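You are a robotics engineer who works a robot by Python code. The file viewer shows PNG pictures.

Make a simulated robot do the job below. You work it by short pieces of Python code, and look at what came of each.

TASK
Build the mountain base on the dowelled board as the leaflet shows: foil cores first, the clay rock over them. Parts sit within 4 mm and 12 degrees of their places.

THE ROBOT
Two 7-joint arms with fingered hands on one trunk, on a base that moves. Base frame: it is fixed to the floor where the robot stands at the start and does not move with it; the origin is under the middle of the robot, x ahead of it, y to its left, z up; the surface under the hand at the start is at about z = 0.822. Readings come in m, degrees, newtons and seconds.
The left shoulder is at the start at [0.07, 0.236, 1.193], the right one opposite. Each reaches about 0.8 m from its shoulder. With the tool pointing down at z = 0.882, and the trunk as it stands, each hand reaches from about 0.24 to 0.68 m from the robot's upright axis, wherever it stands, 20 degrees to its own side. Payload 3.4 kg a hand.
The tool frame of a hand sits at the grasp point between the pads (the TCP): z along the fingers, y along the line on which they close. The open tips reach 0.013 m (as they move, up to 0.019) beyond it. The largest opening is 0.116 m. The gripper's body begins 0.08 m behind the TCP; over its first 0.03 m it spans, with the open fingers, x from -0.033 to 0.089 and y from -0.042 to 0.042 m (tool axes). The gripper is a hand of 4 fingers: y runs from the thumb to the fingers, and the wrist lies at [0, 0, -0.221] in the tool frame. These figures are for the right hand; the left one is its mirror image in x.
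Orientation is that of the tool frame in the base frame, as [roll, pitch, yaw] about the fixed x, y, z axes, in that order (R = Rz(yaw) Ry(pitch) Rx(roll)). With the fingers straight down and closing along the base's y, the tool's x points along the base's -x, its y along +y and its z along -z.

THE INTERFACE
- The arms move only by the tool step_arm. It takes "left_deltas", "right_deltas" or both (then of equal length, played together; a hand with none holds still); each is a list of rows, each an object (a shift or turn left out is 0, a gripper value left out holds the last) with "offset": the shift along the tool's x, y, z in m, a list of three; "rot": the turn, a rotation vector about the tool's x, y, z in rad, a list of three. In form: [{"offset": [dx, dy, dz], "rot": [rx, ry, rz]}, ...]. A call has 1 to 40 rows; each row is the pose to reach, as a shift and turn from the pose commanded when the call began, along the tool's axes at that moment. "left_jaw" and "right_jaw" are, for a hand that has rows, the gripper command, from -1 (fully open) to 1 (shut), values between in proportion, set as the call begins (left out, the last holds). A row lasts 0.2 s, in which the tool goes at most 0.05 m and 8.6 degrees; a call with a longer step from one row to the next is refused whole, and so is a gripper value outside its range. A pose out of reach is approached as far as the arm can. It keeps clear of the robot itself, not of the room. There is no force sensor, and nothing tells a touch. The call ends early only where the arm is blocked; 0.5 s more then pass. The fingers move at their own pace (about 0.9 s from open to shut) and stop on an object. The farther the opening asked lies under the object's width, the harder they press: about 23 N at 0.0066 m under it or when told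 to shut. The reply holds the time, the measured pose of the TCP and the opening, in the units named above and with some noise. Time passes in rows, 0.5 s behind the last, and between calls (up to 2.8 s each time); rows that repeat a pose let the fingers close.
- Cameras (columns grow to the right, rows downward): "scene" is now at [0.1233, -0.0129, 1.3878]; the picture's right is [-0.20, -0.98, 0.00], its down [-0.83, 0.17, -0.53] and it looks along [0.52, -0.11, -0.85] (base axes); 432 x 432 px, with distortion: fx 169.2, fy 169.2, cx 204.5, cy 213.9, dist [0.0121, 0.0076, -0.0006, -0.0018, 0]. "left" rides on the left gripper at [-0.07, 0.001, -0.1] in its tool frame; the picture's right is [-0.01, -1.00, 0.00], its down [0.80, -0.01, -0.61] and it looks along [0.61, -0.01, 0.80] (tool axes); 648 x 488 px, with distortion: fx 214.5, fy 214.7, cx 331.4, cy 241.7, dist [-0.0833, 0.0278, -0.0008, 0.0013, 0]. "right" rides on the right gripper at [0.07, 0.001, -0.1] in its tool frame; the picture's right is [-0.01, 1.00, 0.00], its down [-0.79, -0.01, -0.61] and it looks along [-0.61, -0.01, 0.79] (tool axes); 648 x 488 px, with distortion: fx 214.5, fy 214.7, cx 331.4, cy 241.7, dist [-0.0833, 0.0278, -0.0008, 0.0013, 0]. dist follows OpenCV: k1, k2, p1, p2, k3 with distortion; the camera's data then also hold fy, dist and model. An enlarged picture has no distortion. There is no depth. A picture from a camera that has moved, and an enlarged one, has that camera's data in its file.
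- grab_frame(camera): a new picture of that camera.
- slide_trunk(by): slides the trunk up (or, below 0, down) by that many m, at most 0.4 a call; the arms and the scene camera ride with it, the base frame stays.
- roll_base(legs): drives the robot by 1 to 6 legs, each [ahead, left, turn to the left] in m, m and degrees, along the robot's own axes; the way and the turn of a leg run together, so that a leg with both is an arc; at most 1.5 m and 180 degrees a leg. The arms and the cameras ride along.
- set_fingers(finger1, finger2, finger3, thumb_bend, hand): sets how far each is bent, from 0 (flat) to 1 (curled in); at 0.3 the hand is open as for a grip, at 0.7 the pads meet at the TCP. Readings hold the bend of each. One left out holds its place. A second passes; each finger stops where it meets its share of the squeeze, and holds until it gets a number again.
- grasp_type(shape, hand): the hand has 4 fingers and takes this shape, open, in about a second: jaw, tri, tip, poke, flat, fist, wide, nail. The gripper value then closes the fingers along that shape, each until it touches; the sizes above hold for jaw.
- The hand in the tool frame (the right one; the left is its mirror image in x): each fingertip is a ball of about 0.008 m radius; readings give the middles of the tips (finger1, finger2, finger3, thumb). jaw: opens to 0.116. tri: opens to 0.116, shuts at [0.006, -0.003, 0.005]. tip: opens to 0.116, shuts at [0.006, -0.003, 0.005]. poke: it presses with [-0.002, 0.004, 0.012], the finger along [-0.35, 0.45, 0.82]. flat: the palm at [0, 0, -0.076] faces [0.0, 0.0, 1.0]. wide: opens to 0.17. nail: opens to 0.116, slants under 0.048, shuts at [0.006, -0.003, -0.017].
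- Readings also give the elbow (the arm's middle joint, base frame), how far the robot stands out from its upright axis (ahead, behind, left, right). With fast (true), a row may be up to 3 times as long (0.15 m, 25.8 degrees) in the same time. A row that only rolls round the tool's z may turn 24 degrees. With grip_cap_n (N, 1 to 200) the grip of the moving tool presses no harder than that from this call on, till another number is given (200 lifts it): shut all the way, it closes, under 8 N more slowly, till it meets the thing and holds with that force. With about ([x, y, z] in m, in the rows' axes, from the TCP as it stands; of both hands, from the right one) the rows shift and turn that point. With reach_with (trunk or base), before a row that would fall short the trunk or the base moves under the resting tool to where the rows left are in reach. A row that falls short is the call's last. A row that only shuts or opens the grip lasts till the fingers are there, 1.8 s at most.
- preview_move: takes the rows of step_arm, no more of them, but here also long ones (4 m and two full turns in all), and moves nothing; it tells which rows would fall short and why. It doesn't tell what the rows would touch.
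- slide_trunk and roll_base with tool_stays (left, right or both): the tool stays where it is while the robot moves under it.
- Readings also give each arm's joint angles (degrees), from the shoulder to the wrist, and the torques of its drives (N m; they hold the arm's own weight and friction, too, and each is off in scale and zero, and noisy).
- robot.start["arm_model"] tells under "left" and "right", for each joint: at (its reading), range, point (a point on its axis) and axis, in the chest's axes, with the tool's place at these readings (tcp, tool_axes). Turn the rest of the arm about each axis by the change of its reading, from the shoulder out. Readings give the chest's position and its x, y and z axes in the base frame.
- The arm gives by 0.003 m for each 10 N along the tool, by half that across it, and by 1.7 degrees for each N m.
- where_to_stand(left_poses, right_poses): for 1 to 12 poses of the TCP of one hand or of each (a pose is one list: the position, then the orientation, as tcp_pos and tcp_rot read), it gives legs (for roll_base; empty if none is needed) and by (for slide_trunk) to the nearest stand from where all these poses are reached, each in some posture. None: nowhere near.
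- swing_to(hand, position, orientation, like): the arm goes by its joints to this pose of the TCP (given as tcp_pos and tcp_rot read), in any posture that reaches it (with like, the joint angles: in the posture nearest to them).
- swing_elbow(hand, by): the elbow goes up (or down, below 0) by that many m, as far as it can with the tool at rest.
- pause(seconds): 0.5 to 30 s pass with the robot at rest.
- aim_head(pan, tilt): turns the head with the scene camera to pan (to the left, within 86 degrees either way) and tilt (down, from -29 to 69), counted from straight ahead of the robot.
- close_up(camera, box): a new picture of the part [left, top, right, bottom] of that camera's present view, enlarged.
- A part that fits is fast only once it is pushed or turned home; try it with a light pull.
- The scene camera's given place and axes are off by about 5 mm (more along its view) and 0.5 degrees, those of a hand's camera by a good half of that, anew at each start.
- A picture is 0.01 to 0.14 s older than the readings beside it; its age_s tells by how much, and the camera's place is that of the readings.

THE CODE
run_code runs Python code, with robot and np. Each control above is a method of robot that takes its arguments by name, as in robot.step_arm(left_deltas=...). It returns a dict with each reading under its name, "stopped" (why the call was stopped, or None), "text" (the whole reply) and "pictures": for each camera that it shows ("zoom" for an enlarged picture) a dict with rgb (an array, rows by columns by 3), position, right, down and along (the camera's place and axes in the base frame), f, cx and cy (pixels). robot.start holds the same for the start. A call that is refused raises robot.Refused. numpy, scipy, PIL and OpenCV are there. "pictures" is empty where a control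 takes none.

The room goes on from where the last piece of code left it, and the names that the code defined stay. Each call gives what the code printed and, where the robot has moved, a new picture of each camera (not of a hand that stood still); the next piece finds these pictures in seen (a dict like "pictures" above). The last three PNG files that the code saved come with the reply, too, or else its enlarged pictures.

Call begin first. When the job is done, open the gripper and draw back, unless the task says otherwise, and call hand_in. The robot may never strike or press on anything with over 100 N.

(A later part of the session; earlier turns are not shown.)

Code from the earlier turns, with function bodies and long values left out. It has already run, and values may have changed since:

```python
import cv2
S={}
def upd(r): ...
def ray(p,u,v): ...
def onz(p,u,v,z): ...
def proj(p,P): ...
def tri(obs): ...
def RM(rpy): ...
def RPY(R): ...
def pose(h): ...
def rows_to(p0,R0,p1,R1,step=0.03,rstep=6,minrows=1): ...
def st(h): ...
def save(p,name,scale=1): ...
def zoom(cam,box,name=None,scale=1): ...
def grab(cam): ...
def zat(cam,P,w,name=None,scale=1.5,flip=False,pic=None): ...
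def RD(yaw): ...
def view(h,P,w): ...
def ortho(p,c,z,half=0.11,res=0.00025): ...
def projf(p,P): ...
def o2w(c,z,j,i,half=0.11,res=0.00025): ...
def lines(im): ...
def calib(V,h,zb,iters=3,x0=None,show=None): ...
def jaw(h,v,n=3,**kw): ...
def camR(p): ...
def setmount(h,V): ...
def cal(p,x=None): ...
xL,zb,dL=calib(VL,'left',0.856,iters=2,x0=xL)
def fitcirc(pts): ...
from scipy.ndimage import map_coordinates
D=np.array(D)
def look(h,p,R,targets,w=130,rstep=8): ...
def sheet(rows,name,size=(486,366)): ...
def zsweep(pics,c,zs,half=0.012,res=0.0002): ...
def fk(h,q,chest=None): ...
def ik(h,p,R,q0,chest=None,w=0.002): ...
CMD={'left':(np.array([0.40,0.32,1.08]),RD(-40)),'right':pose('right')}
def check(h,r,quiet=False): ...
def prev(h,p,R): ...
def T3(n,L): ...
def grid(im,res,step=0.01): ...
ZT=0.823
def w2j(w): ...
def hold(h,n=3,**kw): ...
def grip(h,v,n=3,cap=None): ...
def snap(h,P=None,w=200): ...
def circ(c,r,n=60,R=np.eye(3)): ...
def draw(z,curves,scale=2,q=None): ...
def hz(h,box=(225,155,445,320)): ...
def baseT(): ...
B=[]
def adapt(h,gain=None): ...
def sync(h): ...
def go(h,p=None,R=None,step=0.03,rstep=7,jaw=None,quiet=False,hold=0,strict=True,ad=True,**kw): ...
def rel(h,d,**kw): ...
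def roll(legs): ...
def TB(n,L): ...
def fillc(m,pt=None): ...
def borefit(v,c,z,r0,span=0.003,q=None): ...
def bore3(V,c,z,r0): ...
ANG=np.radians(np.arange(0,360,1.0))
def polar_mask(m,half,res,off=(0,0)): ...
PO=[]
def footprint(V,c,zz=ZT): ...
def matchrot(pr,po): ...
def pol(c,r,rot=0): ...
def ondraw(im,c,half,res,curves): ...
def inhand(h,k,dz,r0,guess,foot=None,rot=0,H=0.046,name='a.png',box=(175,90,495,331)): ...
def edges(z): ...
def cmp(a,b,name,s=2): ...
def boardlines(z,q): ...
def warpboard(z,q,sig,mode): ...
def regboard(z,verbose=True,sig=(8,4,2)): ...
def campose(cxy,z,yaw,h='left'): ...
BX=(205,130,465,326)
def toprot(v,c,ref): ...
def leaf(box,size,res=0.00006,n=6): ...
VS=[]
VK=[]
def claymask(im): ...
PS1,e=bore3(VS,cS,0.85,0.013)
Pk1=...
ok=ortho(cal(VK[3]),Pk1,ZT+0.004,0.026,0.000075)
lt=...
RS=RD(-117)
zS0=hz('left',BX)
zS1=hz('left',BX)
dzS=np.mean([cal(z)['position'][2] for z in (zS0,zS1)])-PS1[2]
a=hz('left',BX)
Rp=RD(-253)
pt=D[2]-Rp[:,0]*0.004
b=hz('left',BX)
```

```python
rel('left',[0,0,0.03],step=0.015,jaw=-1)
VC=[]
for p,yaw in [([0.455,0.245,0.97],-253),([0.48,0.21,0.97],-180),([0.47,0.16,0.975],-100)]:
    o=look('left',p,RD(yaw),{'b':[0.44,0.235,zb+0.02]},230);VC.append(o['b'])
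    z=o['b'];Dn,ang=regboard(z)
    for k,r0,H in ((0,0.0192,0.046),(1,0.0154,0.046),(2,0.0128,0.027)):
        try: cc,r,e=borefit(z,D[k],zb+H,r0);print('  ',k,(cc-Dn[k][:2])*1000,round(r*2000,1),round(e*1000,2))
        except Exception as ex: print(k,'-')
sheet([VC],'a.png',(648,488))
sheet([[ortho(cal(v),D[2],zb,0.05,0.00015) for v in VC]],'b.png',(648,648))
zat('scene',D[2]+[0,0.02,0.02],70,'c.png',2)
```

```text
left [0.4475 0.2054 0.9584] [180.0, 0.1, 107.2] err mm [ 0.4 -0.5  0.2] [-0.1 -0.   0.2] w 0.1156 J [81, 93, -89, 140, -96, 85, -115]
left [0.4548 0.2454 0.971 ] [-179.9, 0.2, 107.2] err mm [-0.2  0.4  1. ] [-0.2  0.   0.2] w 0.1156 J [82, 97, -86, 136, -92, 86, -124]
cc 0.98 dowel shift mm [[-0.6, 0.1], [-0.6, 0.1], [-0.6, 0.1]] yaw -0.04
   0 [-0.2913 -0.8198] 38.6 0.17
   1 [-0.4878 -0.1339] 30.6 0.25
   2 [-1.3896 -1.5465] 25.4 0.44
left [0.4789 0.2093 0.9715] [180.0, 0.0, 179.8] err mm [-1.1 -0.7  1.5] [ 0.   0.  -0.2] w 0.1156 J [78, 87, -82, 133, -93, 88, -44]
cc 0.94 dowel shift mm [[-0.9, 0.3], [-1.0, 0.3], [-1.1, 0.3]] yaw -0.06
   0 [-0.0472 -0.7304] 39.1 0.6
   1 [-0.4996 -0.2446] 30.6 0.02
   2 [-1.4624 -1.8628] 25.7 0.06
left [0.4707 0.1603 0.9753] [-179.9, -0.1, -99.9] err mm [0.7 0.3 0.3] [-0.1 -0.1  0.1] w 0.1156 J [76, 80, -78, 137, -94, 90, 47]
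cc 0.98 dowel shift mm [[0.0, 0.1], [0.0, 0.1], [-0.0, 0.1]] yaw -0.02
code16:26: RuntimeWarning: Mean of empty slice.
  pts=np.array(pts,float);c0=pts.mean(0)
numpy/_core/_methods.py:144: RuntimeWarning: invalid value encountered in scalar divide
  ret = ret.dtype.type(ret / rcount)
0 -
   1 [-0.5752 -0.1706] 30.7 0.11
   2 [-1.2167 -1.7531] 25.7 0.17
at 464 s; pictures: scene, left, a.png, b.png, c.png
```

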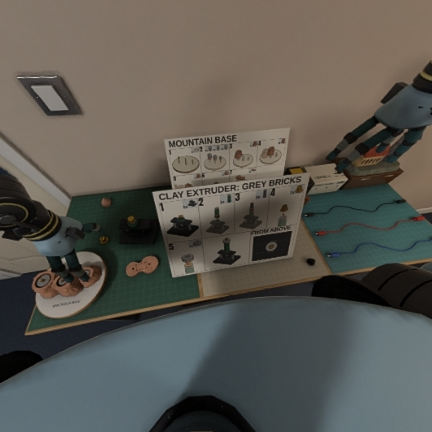

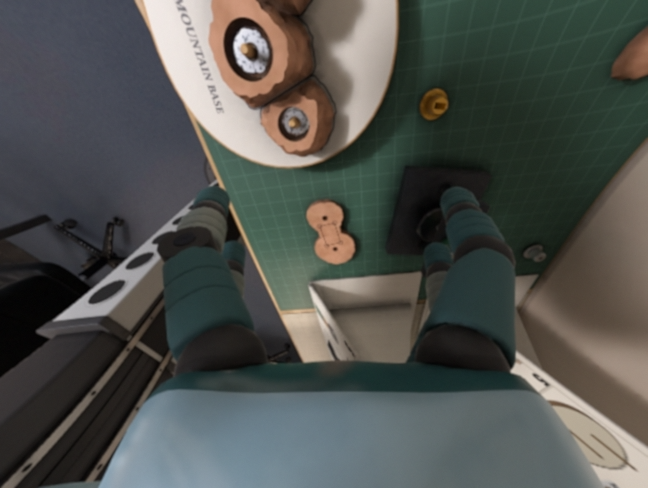

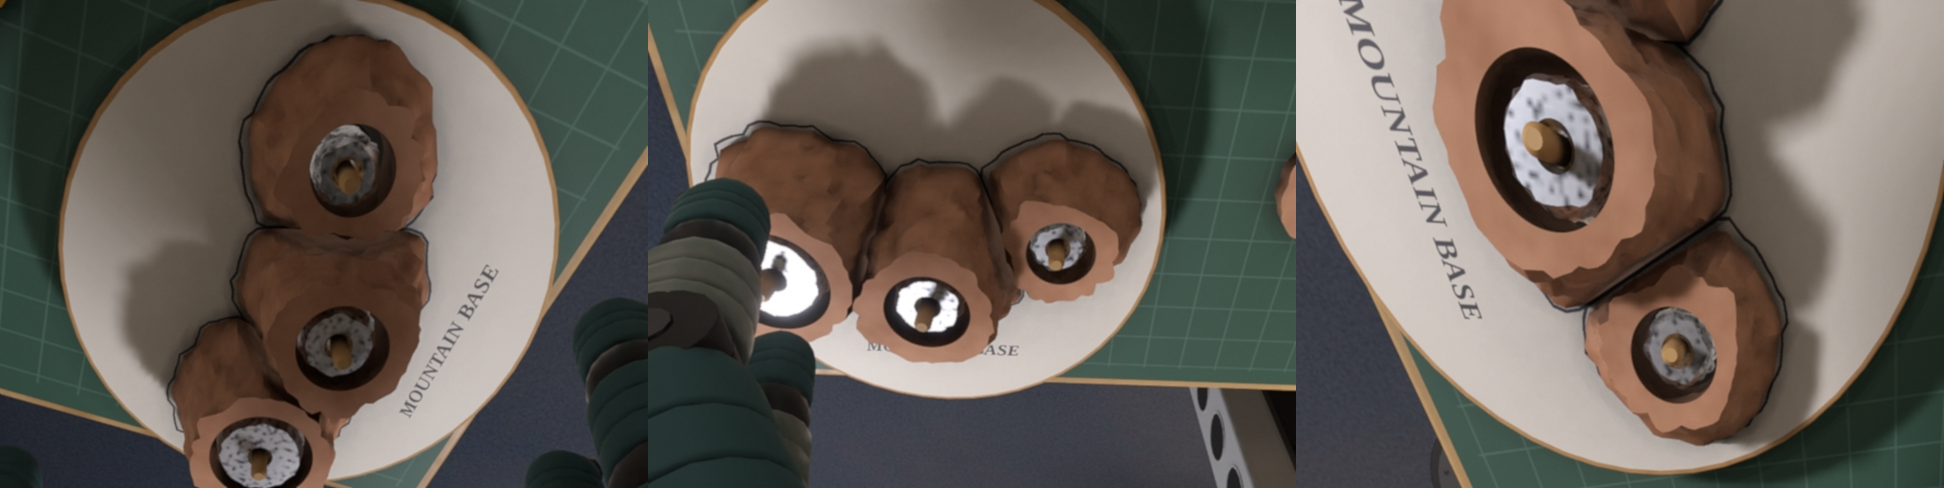

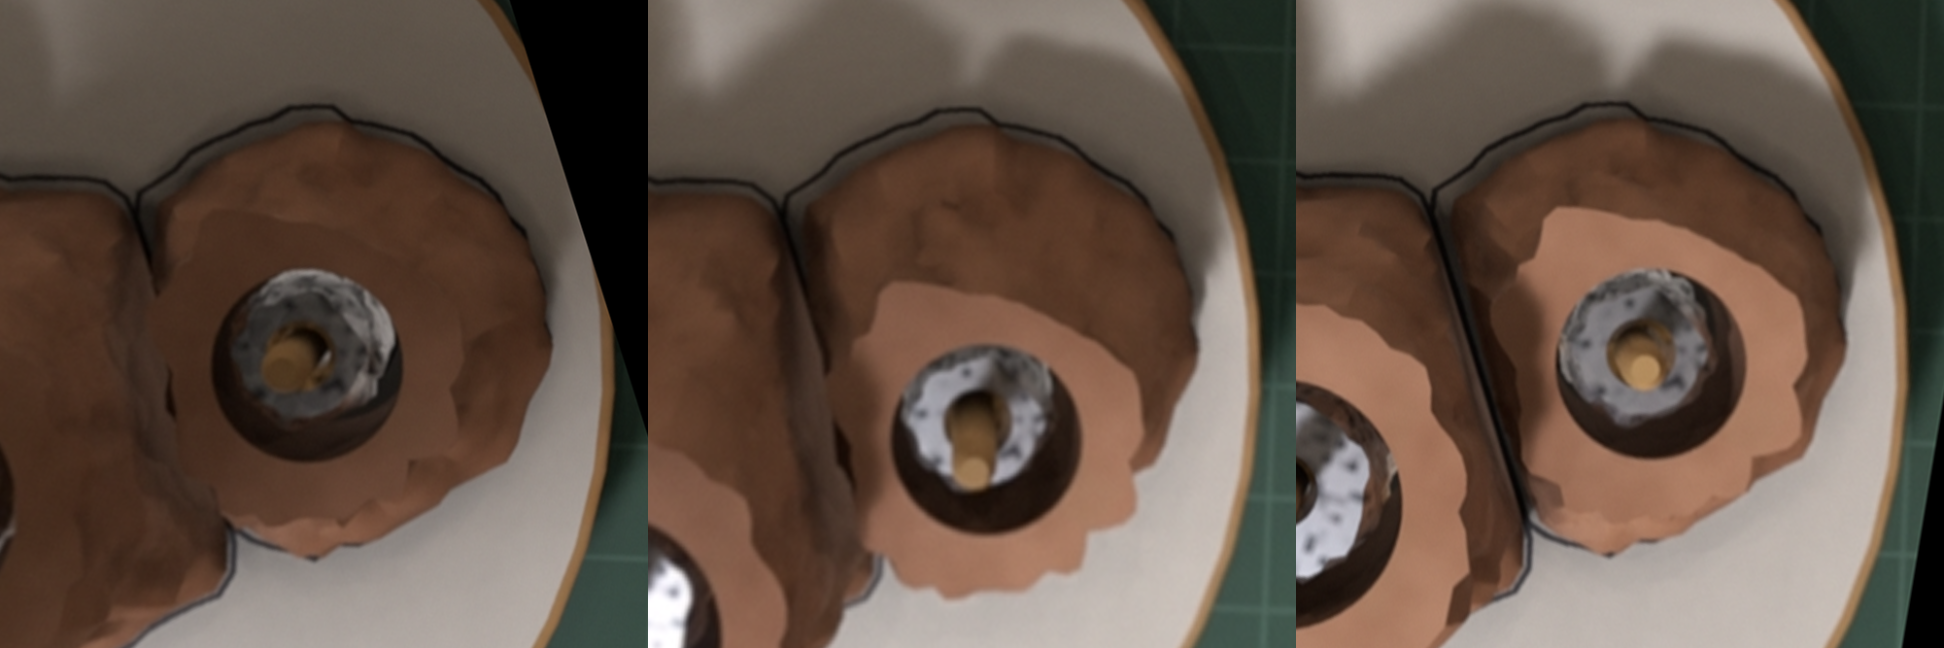

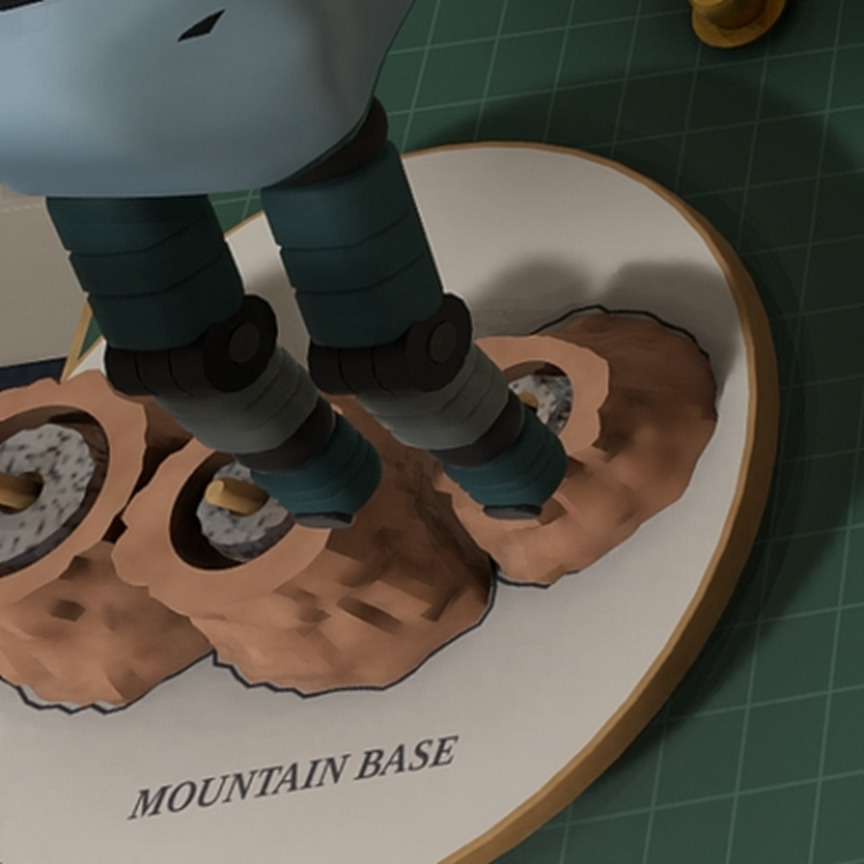

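```python
refS=polar_mask(fillc(claymask(ortho(cal(VS[2]),PS1,PS1[2],0.06,0.00015))),0.06,0.00015)
def turnof(v,c,vref,cref,rin,rout):
    def pim(v,c):
        rr=np.arange(rin,rout,0.0002);a=np.radians(np.arange(0,360,0.5));P=np.stack([c[0]+np.outer(np.cos(a),rr),c[1]+np.outer(np.sin(a),rr),np.full((len(a),len(rr)),c[2])],-1)
        uv=projf(cal(v),P.reshape(-1,3)).astype(np.float32).reshape(len(a),len(rr),2)
        g=np.log(cv2.remap(v['rgb'][...,0].astype(np.float32),uv[...,0],uv[...,1],cv2.INTER_LINEAR)+10);g=np.abs(np.gradient(cv2.GaussianBlur(g,(0,0),1),axis=1));g=np.minimum(g,0.04);return g-g.mean(0)
    a,b=pim(vref,cref),pim(v,c);s=[(np.roll(a,k,0)*b).sum() for k in range(720)];k=int(np.argmax(s));return (k*0.5+180)%360-180
for v in VC[1:]:
    cc,r,e=borefit(v,D[2],zb+0.027,0.0128);print('turn',turnof(v,[*cc,zb+0.027],VS[2],PS1,0.016,0.026))
Rp=RD(-253-3.5);c0=D[2]+[-0.0013,-0.0017,0];pt=c0-Rp[:,0]*0.004
go('left',[0.47,0.19,0.975],RD(-180),jaw=w2j(0.062))
go('left',[pt[0],pt[1],0.95],Rp)
go('left',[pt[0],pt[1],0.905],Rp,step=0.01,hold=1)
z=hz('left',(175,90,495,331));Dn,ang=regboard(z,sig=(6,3,2));cc,r,e=borefit(z,c0,zb+0.027,0.0128);print((cc-Dn[2][:2])*1000,z['R'].T@(np.array([*cc,0.883])-CMD['left'][0])*1000)
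save(z,'a.png',1.5)
```

```text
turn -136.5
turn -136.0
left [0.4692 0.1907 0.9749] [180.0, 0.3, -179.8] err mm [-0.8  0.7 -0.1] [ 0.  -0.3  0.2] w 0.0616 J [72, 86, -76, 137, -93, 89, -39]
left [0.4452 0.2038 0.9499] [179.9, 0.0, 103.4] err mm [-0.2 -0.2 -0.1] [ 0.  -0.1 -0.1] w 0.0616 J [66, 92, -76, 140, -97, 83, -118]
left [0.4451 0.2044 0.9045] [180.0, 0.0, 103.5] err mm [-0.3  0.4 -0.5] [ 0. -0.  0.] w 0.0617 J [60, 90, -80, 138, -105, 77, -117]
cc 0.93 dowel shift mm [[-0.2, 0.5], [-0.2, 0.5], [-0.2, 0.5]] yaw 0.01
[-1.281  -1.2022] [ 4.9334  0.1036 21.94  ]
at 471 s; pictures: scene, left, a.png
```

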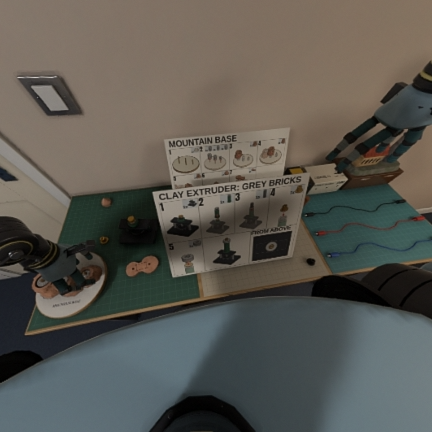

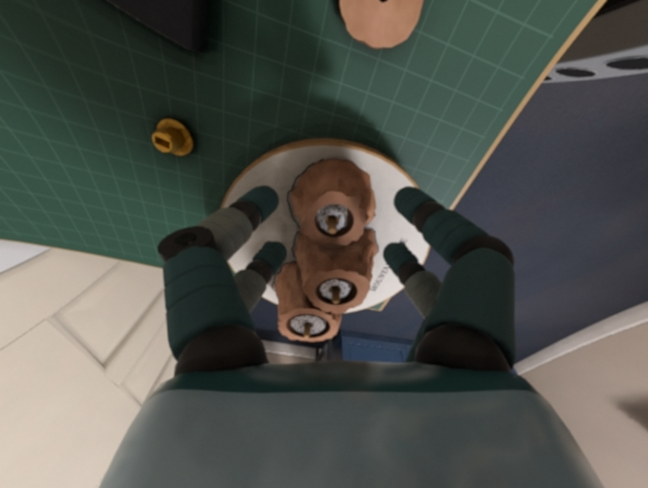

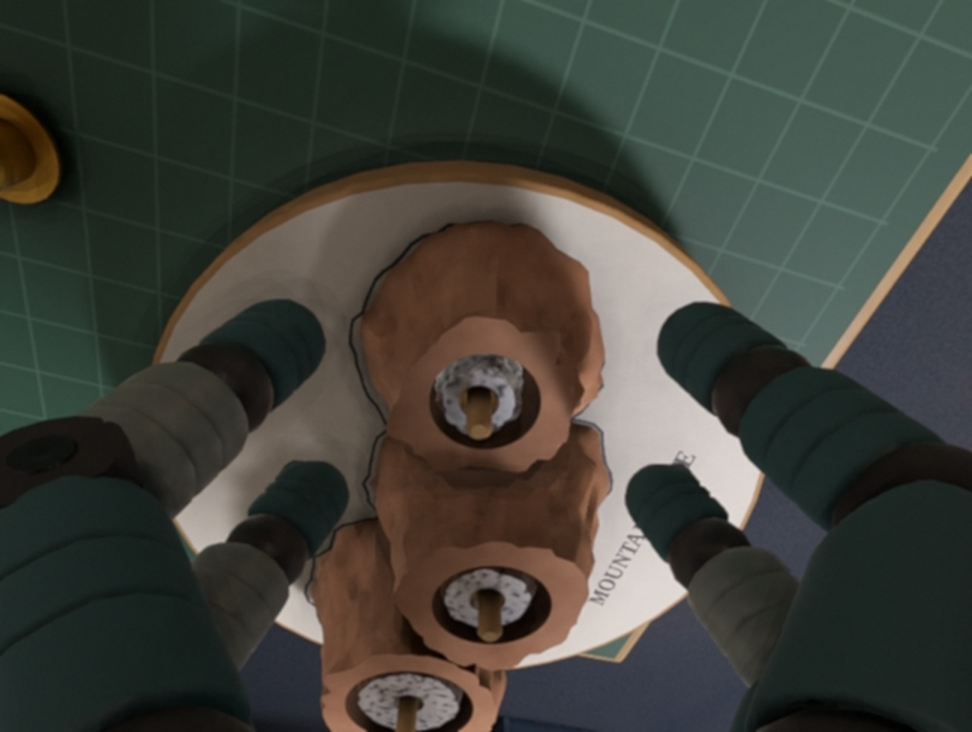

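```python
rel('left',Rp[:,0]*0.0008+[0,0,-0.028],step=0.005,hold=1)
r=grip('left',w2j(0.052),3,cap=6)
r=grip('left',1,9,cap=6);a=hz('left',BX)
z=hz('left',(175,90,495,331));Dn,ang=regboard(z,sig=(6,3,2));cc,r_,e=borefit(a,c0,zb+0.027,0.0128);print((cc-Dn[2][:2])*1000,r_,e)
rel('left',[0,0,0.0015],step=0.001,quiet=True)
go('left',CMD['left'][0]+[0.0013,0.0011,0],RM([0,0,1.0])@CMD['left'][1],step=0.0008,ad=False)
rel('left',[0,0,-0.0018],step=0.001,quiet=True);b=hz('left',BX)
grip('left',w2j(0.06),5)
rel('left',[0,0,0.06],step=0.012)
z=hz('left',(175,70,495,311));Dn,ang=regboard(z,sig=(6,3,2))
for k,r0,H in ((1,0.0154,0.046),(2,0.0128,0.027)):
    cc,r_,e=borefit(z,D[k],zb+H,r0);print('  ',k,(cc-Dn[k][:2])*1000,round(r_*2000,1),round(e*1000,2))
sheet([[a,b,z]],'a.png',(648,488))
```

```text
left [0.4453 0.2052 0.8771] [180.0, 0.0, 103.5] err mm [0.1 0.3 0.2] [ 0. -0.  0.] w 0.0617 J [57, 88, -82, 136, -109, 73, -116]
w 0.0514 bend [0.52, 0.52, 0.52, 0.52] tips [[-19.0, 34.1, 4.8], [19.1, 34.3, 5.0], [18.8, -34.4, 4.5], [-18.9, -34.0, 5.7]]
w 0.0358 bend [0.6, 0.54, 0.55, 0.59] tips [[-19.6, 23.5, 3.7], [19.0, 31.4, 5.1], [19.0, -29.9, 3.8], [-19.2, -23.8, 4.2]]
cc 0.86 dowel shift mm [[-0.8, 0.8], [-0.8, 0.8], [-0.8, 0.8]] yaw -0.03
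[-0.5086 -1.2237] 0.012983014968729277 0.0002799830659126494
left [0.4461 0.2071 0.8777] [-179.9, 0.0, 104.5] err mm [-0.4  1.1 -0.7] [-0.   0.1  0. ] w 0.0355 J [57, 88, -82, 135, -109, 74, -116]
w 0.0608 bend [0.49, 0.49, 0.49, 0.49] tips [[-19.6, 39.0, 3.6], [19.5, 37.6, 4.8], [19.0, -39.1, 4.2], [-18.5, -37.6, 5.1]]
left [0.4468 0.2064 0.9371] [180.0, -0.1, 104.5] err mm [0.3 0.4 0.5] [0.1 0.  0. ] w 0.0608 J [62, 92, -75, 140, -99, 81, -117]
cc 0.97 dowel shift mm [[0.5, 0.9], [0.4, 0.9], [0.4, 0.9]] yaw -0.03
   1 [-0.4954 -0.1503] 30.5 0.06
   2 [ 0.5764 -0.2778] 25.7 0.25
at 483 s; pictures: scene, left, a.png
```

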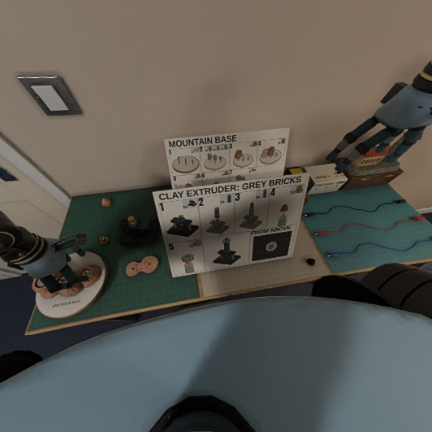

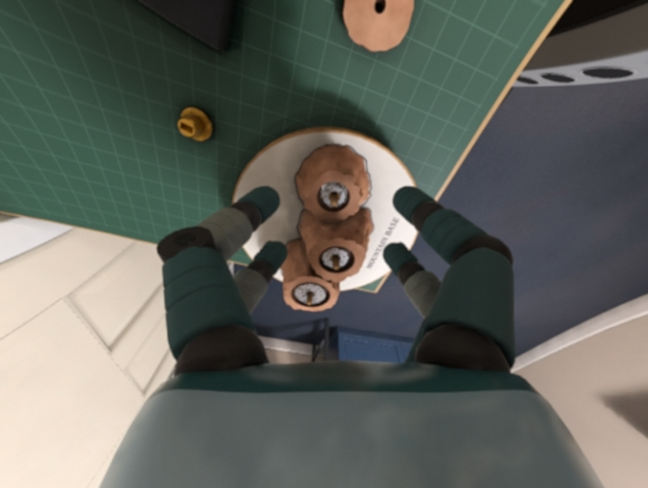

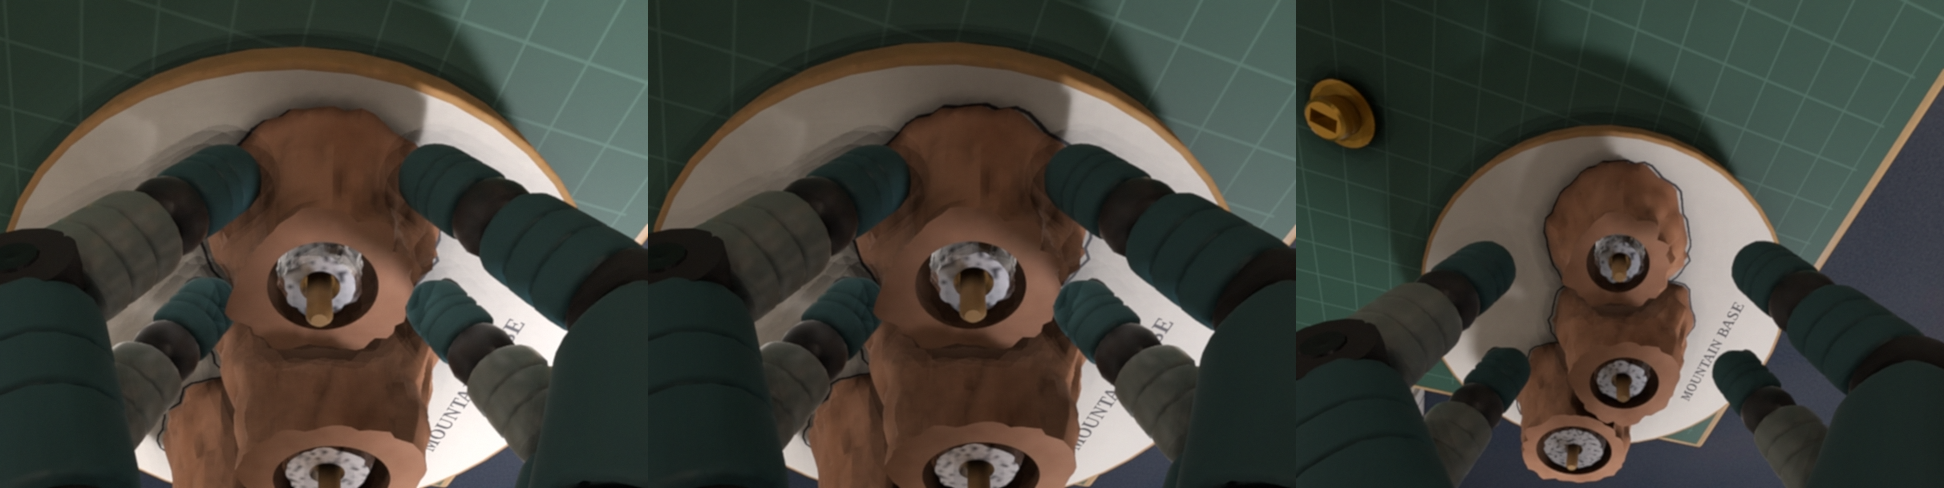

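```python
# leaflet outline of the peak (dark line nearest to r=18.5 mm)
gl=cv2.cvtColor(lt,cv2.COLOR_RGB2GRAY).astype(np.float32);gl=cv2.GaussianBlur(gl,(0,0),2)
lp=[]
for a in ANG:
    rr=np.arange(0.0162,0.0215,0.00005);s=map_coordinates(gl,[348-rr*np.cos(a)/0.000075,347-rr*np.sin(a)/0.000075],order=1)
    k=np.nonzero(s<95)[0]
    lp.append(rr[k[0]]+0.0003 if len(k) else np.nan)
lp=np.array(lp)
def detrend(r):
    ok=~np.isnan(r);A_=np.stack([np.ones(360),np.cos(ANG),np.sin(ANG)],1);co=np.linalg.lstsq(A_[ok],r[ok],rcond=None)[0];return r-A_@co,co
for v in (VK[3],VK[2],B[2]['peak']):
    o=ortho(cal(v),Pk1,ZT+0.003,0.03,0.000075);pr=polar_mask(fillc(claymask(o)),0.03,0.000075)
    d,co=detrend(pr);dl,cl_=detrend(lp);print('r,cx,cy',co*1000);matchrot(d,dl)
# side profile from oblique views (space carving on rings)
allv=VK+[B[1]['peak'],B[2]['peak']];ms=[fillc(claymask(v['rgb'])) for v in allv]
for hh in np.arange(0.001,0.032,0.003):
    out=[]
    for a in np.radians([55,235,145,325]):
        rr=np.arange(0,0.025,0.0002);P=np.stack([Pk1[0]+rr*np.cos(a),Pk1[1]+rr*np.sin(a),0*rr+ZT+hh],1);ins=np.ones(len(rr),bool)
        for v,m in zip(allv,ms):
            uv=projf(cal(v),P);ins&=map_coordinates(m.astype(np.float32),[uv[:,1],uv[:,0]],order=1)>0.5
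        out.append(round(rr[ins].max()*1000,1) if ins.any() else 0)
    print(round(hh*1000),out)
ok2=cv2.warpAffine(ok,cv2.getRotationMatrix2D((366,344),180,1)+np.array([[0,0,-19],[0,0,4]]),(693,693))
save(np.hstack([ok2,lt,(0.5*ok2+0.5*lt).astype(np.uint8)]),'a.png')
zat('scene',Pk1,30,'b.png',1.5)
```

```text
r,cx,cy [19.2247  0.2832 -1.1534]
turn 176 err mm 0.3 | next 33 0.59 bias -4.459847652076368e-05
r,cx,cy [19.6164 -0.5966  0.4658]
turn 177 err mm 0.38 | next -38 0.55 bias 3.1304863507299746e-05
r,cx,cy [20.1256  0.6689 -0.5651]
turn -129 err mm 0.68 | next -153 0.68 bias -1.4997843007428721e-05
1 [np.float64(18.4), np.float64(18.6), np.float64(18.2), np.float64(18.0)]
4 [np.float64(18.4), np.float64(18.8), np.float64(18.6), np.float64(18.2)]
7 [np.float64(18.2), np.float64(19.2), np.float64(19.0), np.float64(18.0)]
10 [np.float64(17.8), np.float64(18.8), np.float64(18.8), np.float64(16.8)]
13 [np.float64(16.2), np.float64(18.4), np.float64(18.8), np.float64(15.8)]
16 [np.float64(14.0), np.float64(18.0), np.float64(18.2), np.float64(14.8)]
19 [np.float64(11.8), np.float64(17.6), np.float64(16.2), np.float64(13.2)]
22 [np.float64(9.2), np.float64(17.2), np.float64(14.6), np.float64(11.6)]
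25 [np.float64(6.8), np.float64(16.8), np.float64(13.2), np.float64(9.8)]
28 [np.float64(4.4), np.float64(16.4), np.float64(11.0), np.float64(8.2)]
31 [np.float64(2.2), np.float64(16.0), np.float64(8.6), np.float64(6.2)]
at 483 s; pictures: b.png
```

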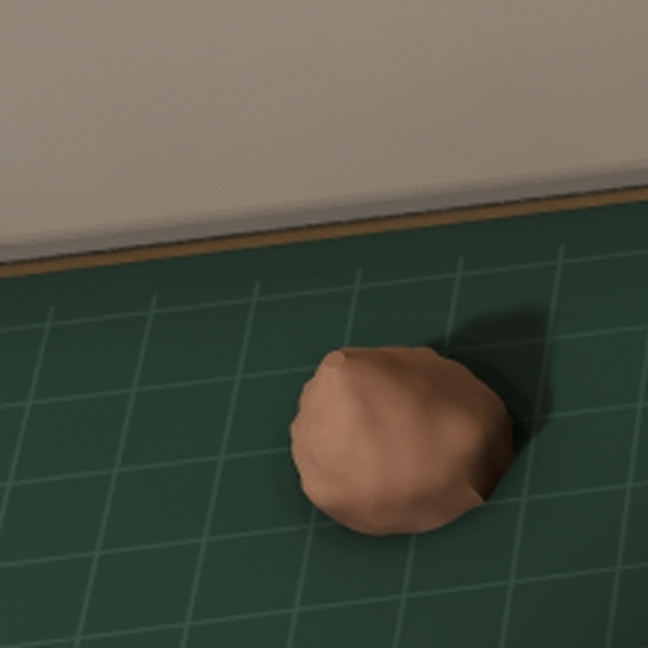

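View /workdir/runs/start0/a.png

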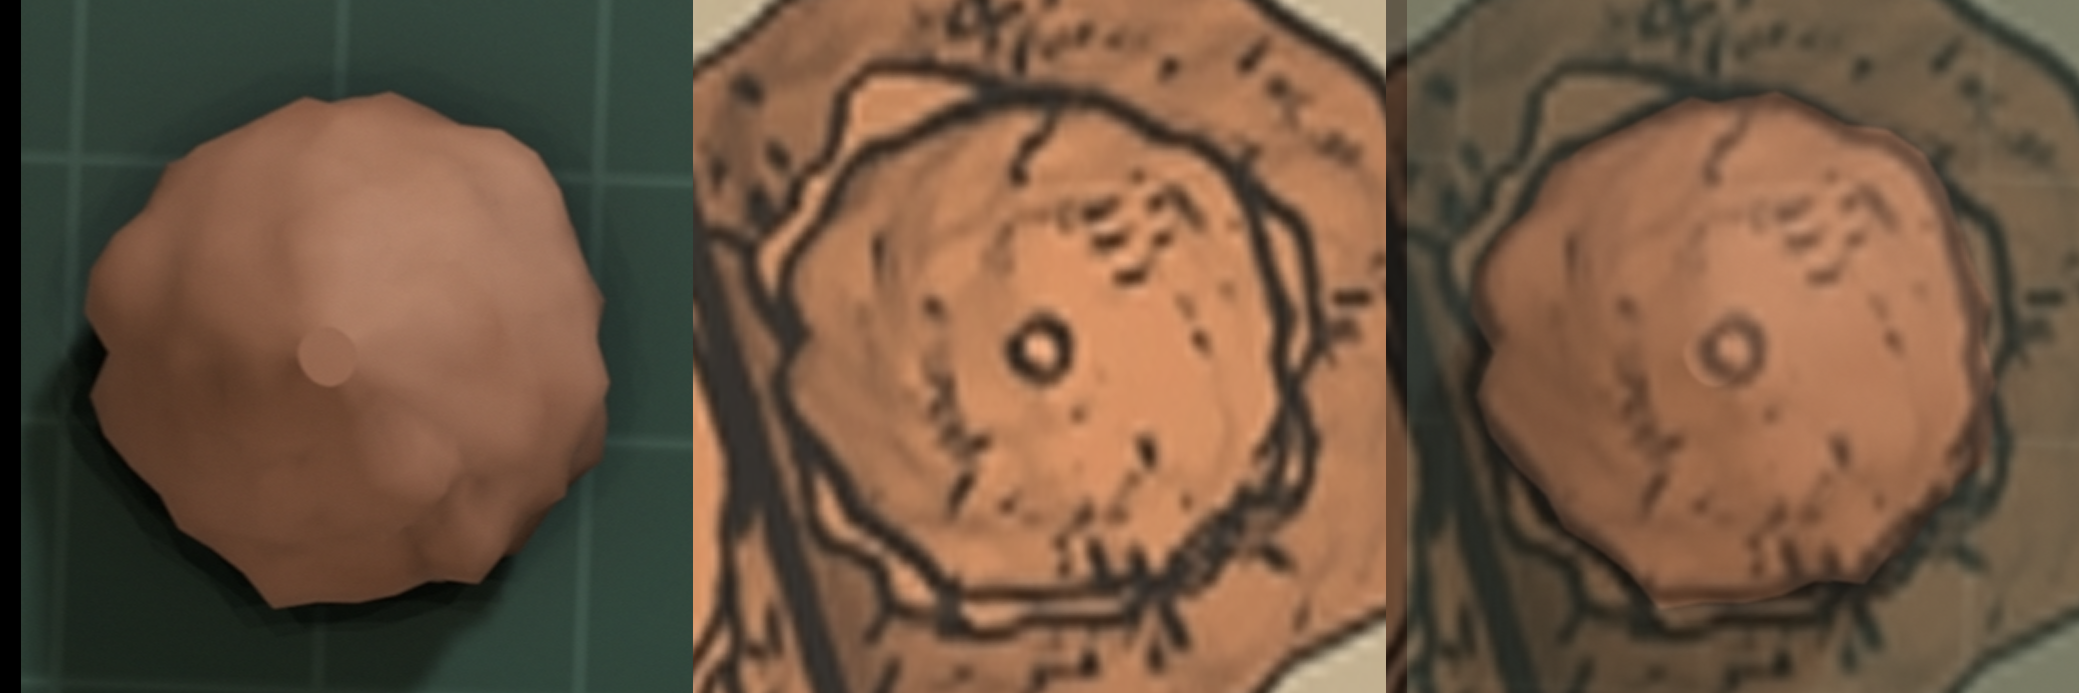

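```python
RK=RD(-35);Pk0=np.array([0.7549,0.2044,0.8538]);pt=Pk0-RK[:,0]*0.019
go('left',[0.55,0.21,0.98],RD(-150),jaw=w2j(0.052))
go('left',[pt[0]-0.02,pt[1],0.96],RK)
go('left',[pt[0],pt[1],0.90],RK,step=0.012,hold=1);zK0=hz('left',BX)
go('left',[pt[0],pt[1],0.865],RK,step=0.008,hold=1);zK1=hz('left',BX)
save(np.hstack([draw(z,[circ(Pk0,0.002,20),circ([Pk0[0],Pk0[1],ZT+0.002],0.0188)],1.5) for z in (zK0,zK1)]),'a.png')
zat('scene',Pk0+[0,0,0.06],70,'b.png',2)
```

```text
left [0.5509 0.2105 0.9793] [179.9, -0.3, -150.1] err mm [ 0.9  0.5 -0.7] [-0.1  0.3 -0.1] w 0.0517 J [66, 74, -66, 117, -95, 94, -18]
left [0.7192 0.2143 0.9596] [-179.9, 0.0, -34.9] err mm [-0.1 -1.  -0.4] [ 0.1 -0.1  0.1] w 0.0517 J [72, 40, -65, 64, -108, 96, 75]
left [0.7384 0.2154 0.9012] [-179.9, 0.0, -35.0] err mm [-0.9  0.1  1.2] [ 0.1 -0.1 -0. ] w 0.0517 J [70, 34, -67, 51, -110, 88, 70]
left [0.7385 0.2156 0.8653] [-179.8, 0.0, -35.0] err mm [-0.8  0.3  0.3] [ 0.2 -0.1 -0. ] w 0.0517 J [67, 31, -68, 47, -111, 84, 68]
at 494 s; pictures: scene, left, a.png, b.png
```

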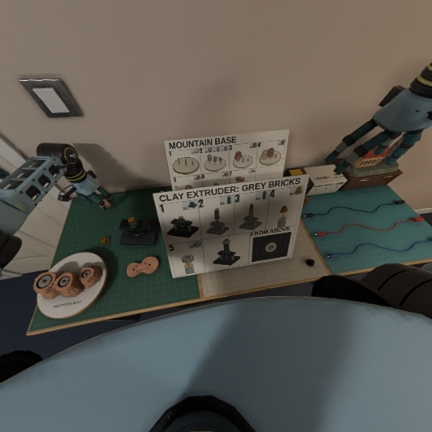

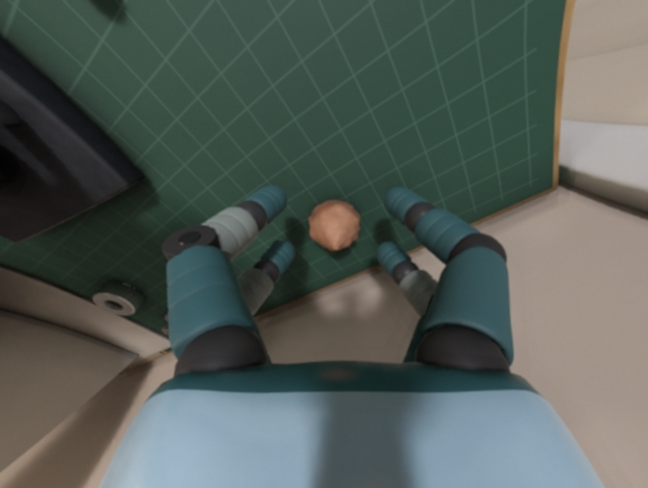

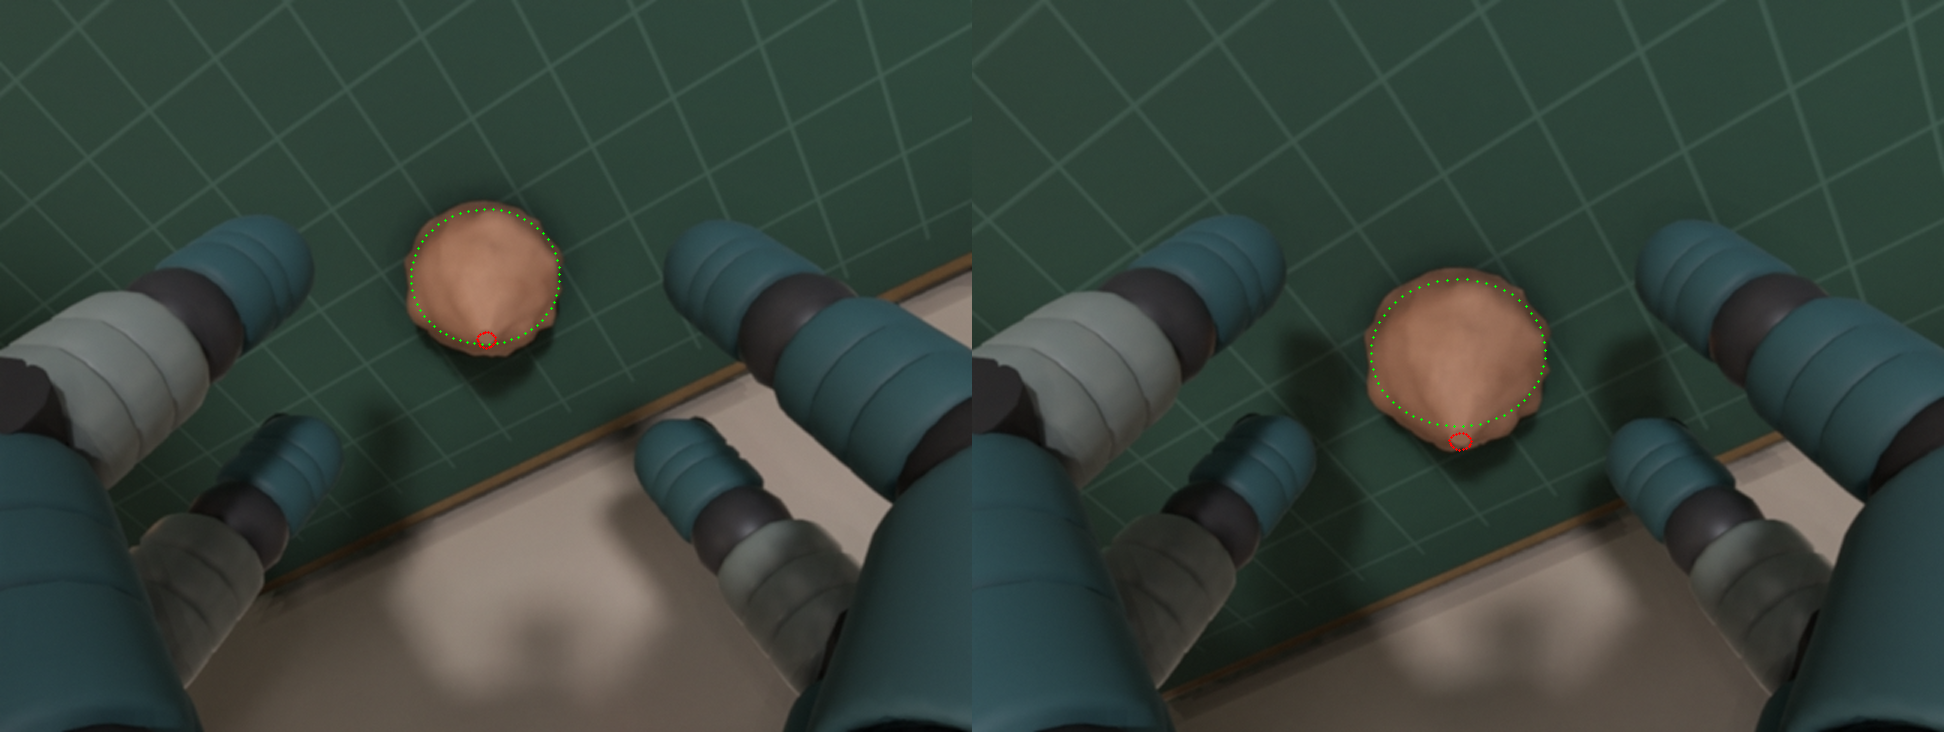

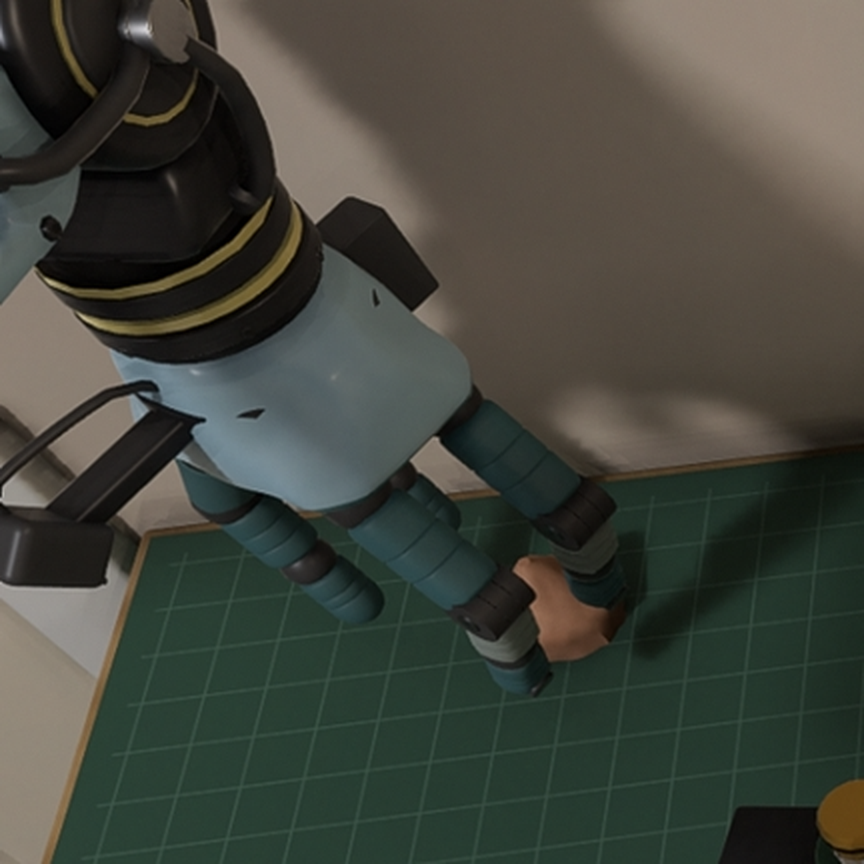

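```python
rel('left',-RK[:,0]*0.0004+[0,0,0.838-CMD['left'][0][2]],step=0.004,hold=1);zK2=hz('left',BX)
r=grip('left',w2j(0.042),2,cap=7)
r=grip('left',1,10,cap=7);zK3=hz('left',BX)
rel('left',[0,0,0.006],step=0.002,hold=2);zK4=hz('left',BX)
hold('left',15);zK5=hz('left',BX);print(S['left_fingertips'])
sheet([[zK2,zK3],[zK4,zK5]],'a.png',(648,488));cmp(zK2,zK5,'b.png',1.5)
```

```text
left [0.7393 0.2145 0.8383] [-179.8, 0.0, -34.9] err mm [ 0.4 -1.1  0.3] [ 0.1 -0.1  0.1] w 0.0517 J [66, 29, -68, 42, -111, 80, 66]
w 0.041 bend [0.56, 0.56, 0.56, 0.56] tips [[-18.7, 28.0, 3.9], [18.9, 27.7, 4.6], [19.5, -27.7, 5.1], [-17.8, -28.6, 5.8]]
w 0.0073 bend [0.71, 0.59, 0.59, 0.7] tips [[-18.7, 5.3, 3.5], [19.2, 25.0, 5.2], [19.0, -24.2, 5.1], [-17.7, -4.6, 4.4]]
left [0.7385 0.2145 0.843 ] [-179.8, 0.0, -34.9] err mm [-0.4 -1.1 -1. ] [ 0.1 -0.1  0.1] w 0.0073 J [66, 30, -68, 44, -111, 81, 67]
[[-0.0187, 0.0053, 0.0035], [0.0192, 0.025, 0.0052], [0.019, -0.0242, 0.0051], [-0.0177, -0.0046, 0.0044]]
at 512 s; pictures: scene, left, a.png, b.png
```

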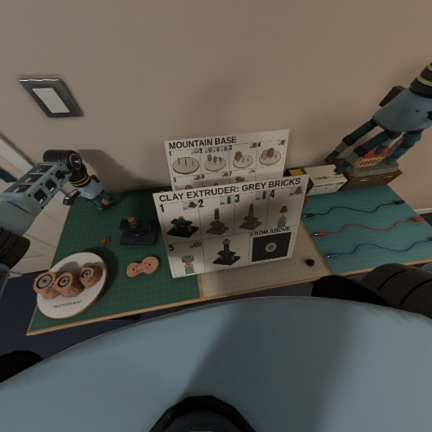

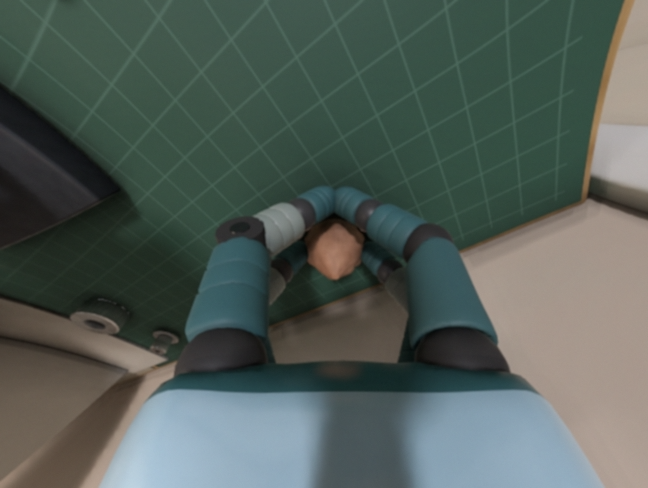

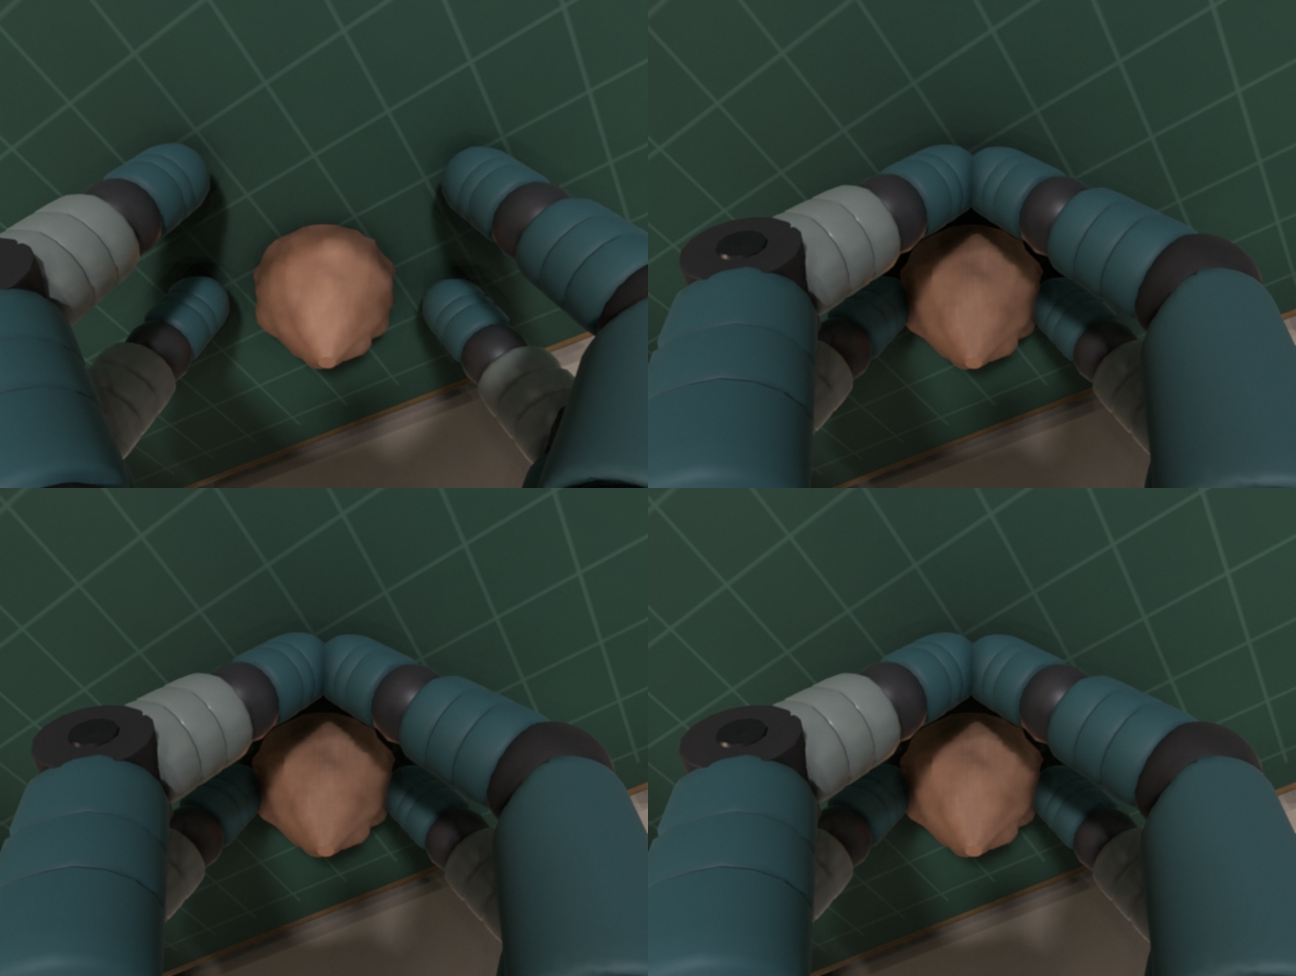

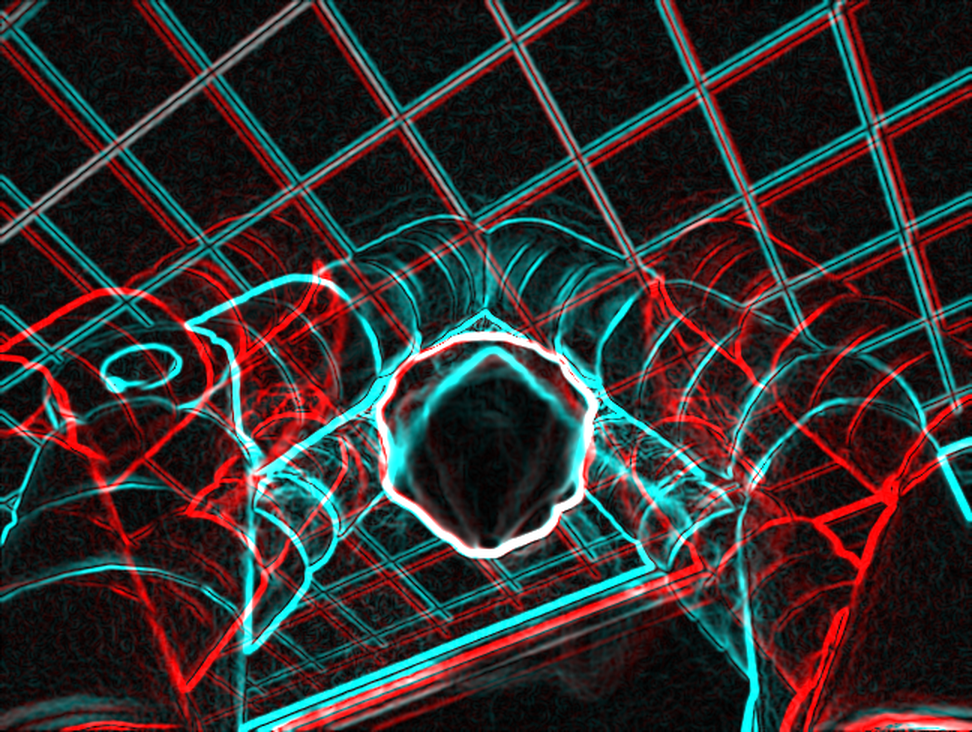

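```python
def incam(z,P): q=cal(z);return np.array([q['right'],q['down'],q['along']])@(np.array(P)-q['position'])
def fromcam(z,c): q=cal(z);return q['position']+np.array([q['right'],q['down'],q['along']]).T@c
apx=np.mean([incam(z,Pk0) for z in (zK2,zK3)],0);bas=np.mean([incam(z,[Pk0[0],Pk0[1],ZT]) for z in (zK2,zK3)],0)
print('apex px predicted',projf(cal(zK2),fromcam(zK2,apx)))
rel('left',[-0.003,0,0.02],step=0.005)
go('left',[0.68,0.25,0.87],RD(-80),step=0.012)
a=hz('left',BX);print(S['left_fingertips'])
go('left',[0.64,0.24,0.94],RD(-150),step=0.012)
Rp=RD(-218);pt=D[2]-Rp[:,0]*0.0194
go('left',[0.53,0.20,0.94],Rp,step=0.012)
go('left',[pt[0],pt[1],0.935],Rp,step=0.01)
go('left',[pt[0],pt[1],0.918],Rp,step=0.005,hold=1)
b=hz('left',BX);print(S['left_fingertips']);cmp(zK5,b,'a.png',1.5)
def peakoff():
    z=hz('left',(175,90,495,331));Dn,ang=regboard(z,sig=(6,3,2));B_=fromcam(z,bas);A_=fromcam(z,apx);print('base',(B_-Dn[2])*1000,'apex',(A_-Dn[2])*1000)
    save(draw(z,[circ(A_,0.002,20),circ(B_,0.019),pol(Dn[2],PO[2],ang)[::2],np.linspace(Dn[2],Dn[2]+[0,0,0.037],12)]),'b.png')
peakoff()
```

```text
apex px predicted [[329.5756 361.6974]]
left [0.7359 0.2159 0.8637] [-179.8, 0.0, -34.9] err mm [-0.   0.3 -0.3] [ 0.1 -0.1  0.1] w 0.0073 J [66, 32, -68, 49, -111, 84, 69]
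left [0.6797 0.2491 0.8689] [-179.9, 0.2, -80.2] err mm [-0.3 -0.9 -1.1] [ 0.2 -0.1 -0.2] w 0.0073 J [62, 49, -69, 72, -107, 84, 30]
[[-0.0187, 0.0053, 0.0035], [0.0192, 0.025, 0.0052], [0.019, -0.0242, 0.0051], [-0.0177, -0.0046, 0.0044]]
left [0.6412 0.2397 0.9407] [179.8, -0.1, -149.9] err mm [ 1.2 -0.3  0.7] [0.1 0.2 0.1] w 0.0073 J [67, 60, -69, 90, -101, 91, -32]
left [0.5314 0.2007 0.9394] [-179.9, 0.3, 141.9] err mm [ 1.4  0.7 -0.6] [-0.3 -0.2 -0.1] w 0.0073 J [62, 76, -70, 121, -100, 87, -83]
left [0.4609 0.1972 0.9352] [-179.8, 0.3, 142.1] err mm [-0.2 -0.5  0.2] [-0.3 -0.1  0.1] w 0.0073 J [58, 88, -71, 137, -100, 82, -78]
left [0.4607 0.1987 0.9189] [179.8, 0.0, 142.1] err mm [-0.4  1.   0.9] [ 0.2 -0.1  0.1] w 0.0073 J [56, 86, -72, 136, -104, 80, -78]
[[-0.0187, 0.0053, 0.0035], [0.0192, 0.025, 0.0052], [0.019, -0.0242, 0.0051], [-0.0177, -0.0046, 0.0044]]
cc 0.83 dowel shift mm [[-1.0, 0.8], [-1.5, 0.9], [-2.0, 0.7]] yaw -0.6
base [ 1.044  -1.3632 47.4344] apex [ 0.9375 -1.5236 78.2338]
at 531 s; pictures: scene, left, a.png, b.png
```

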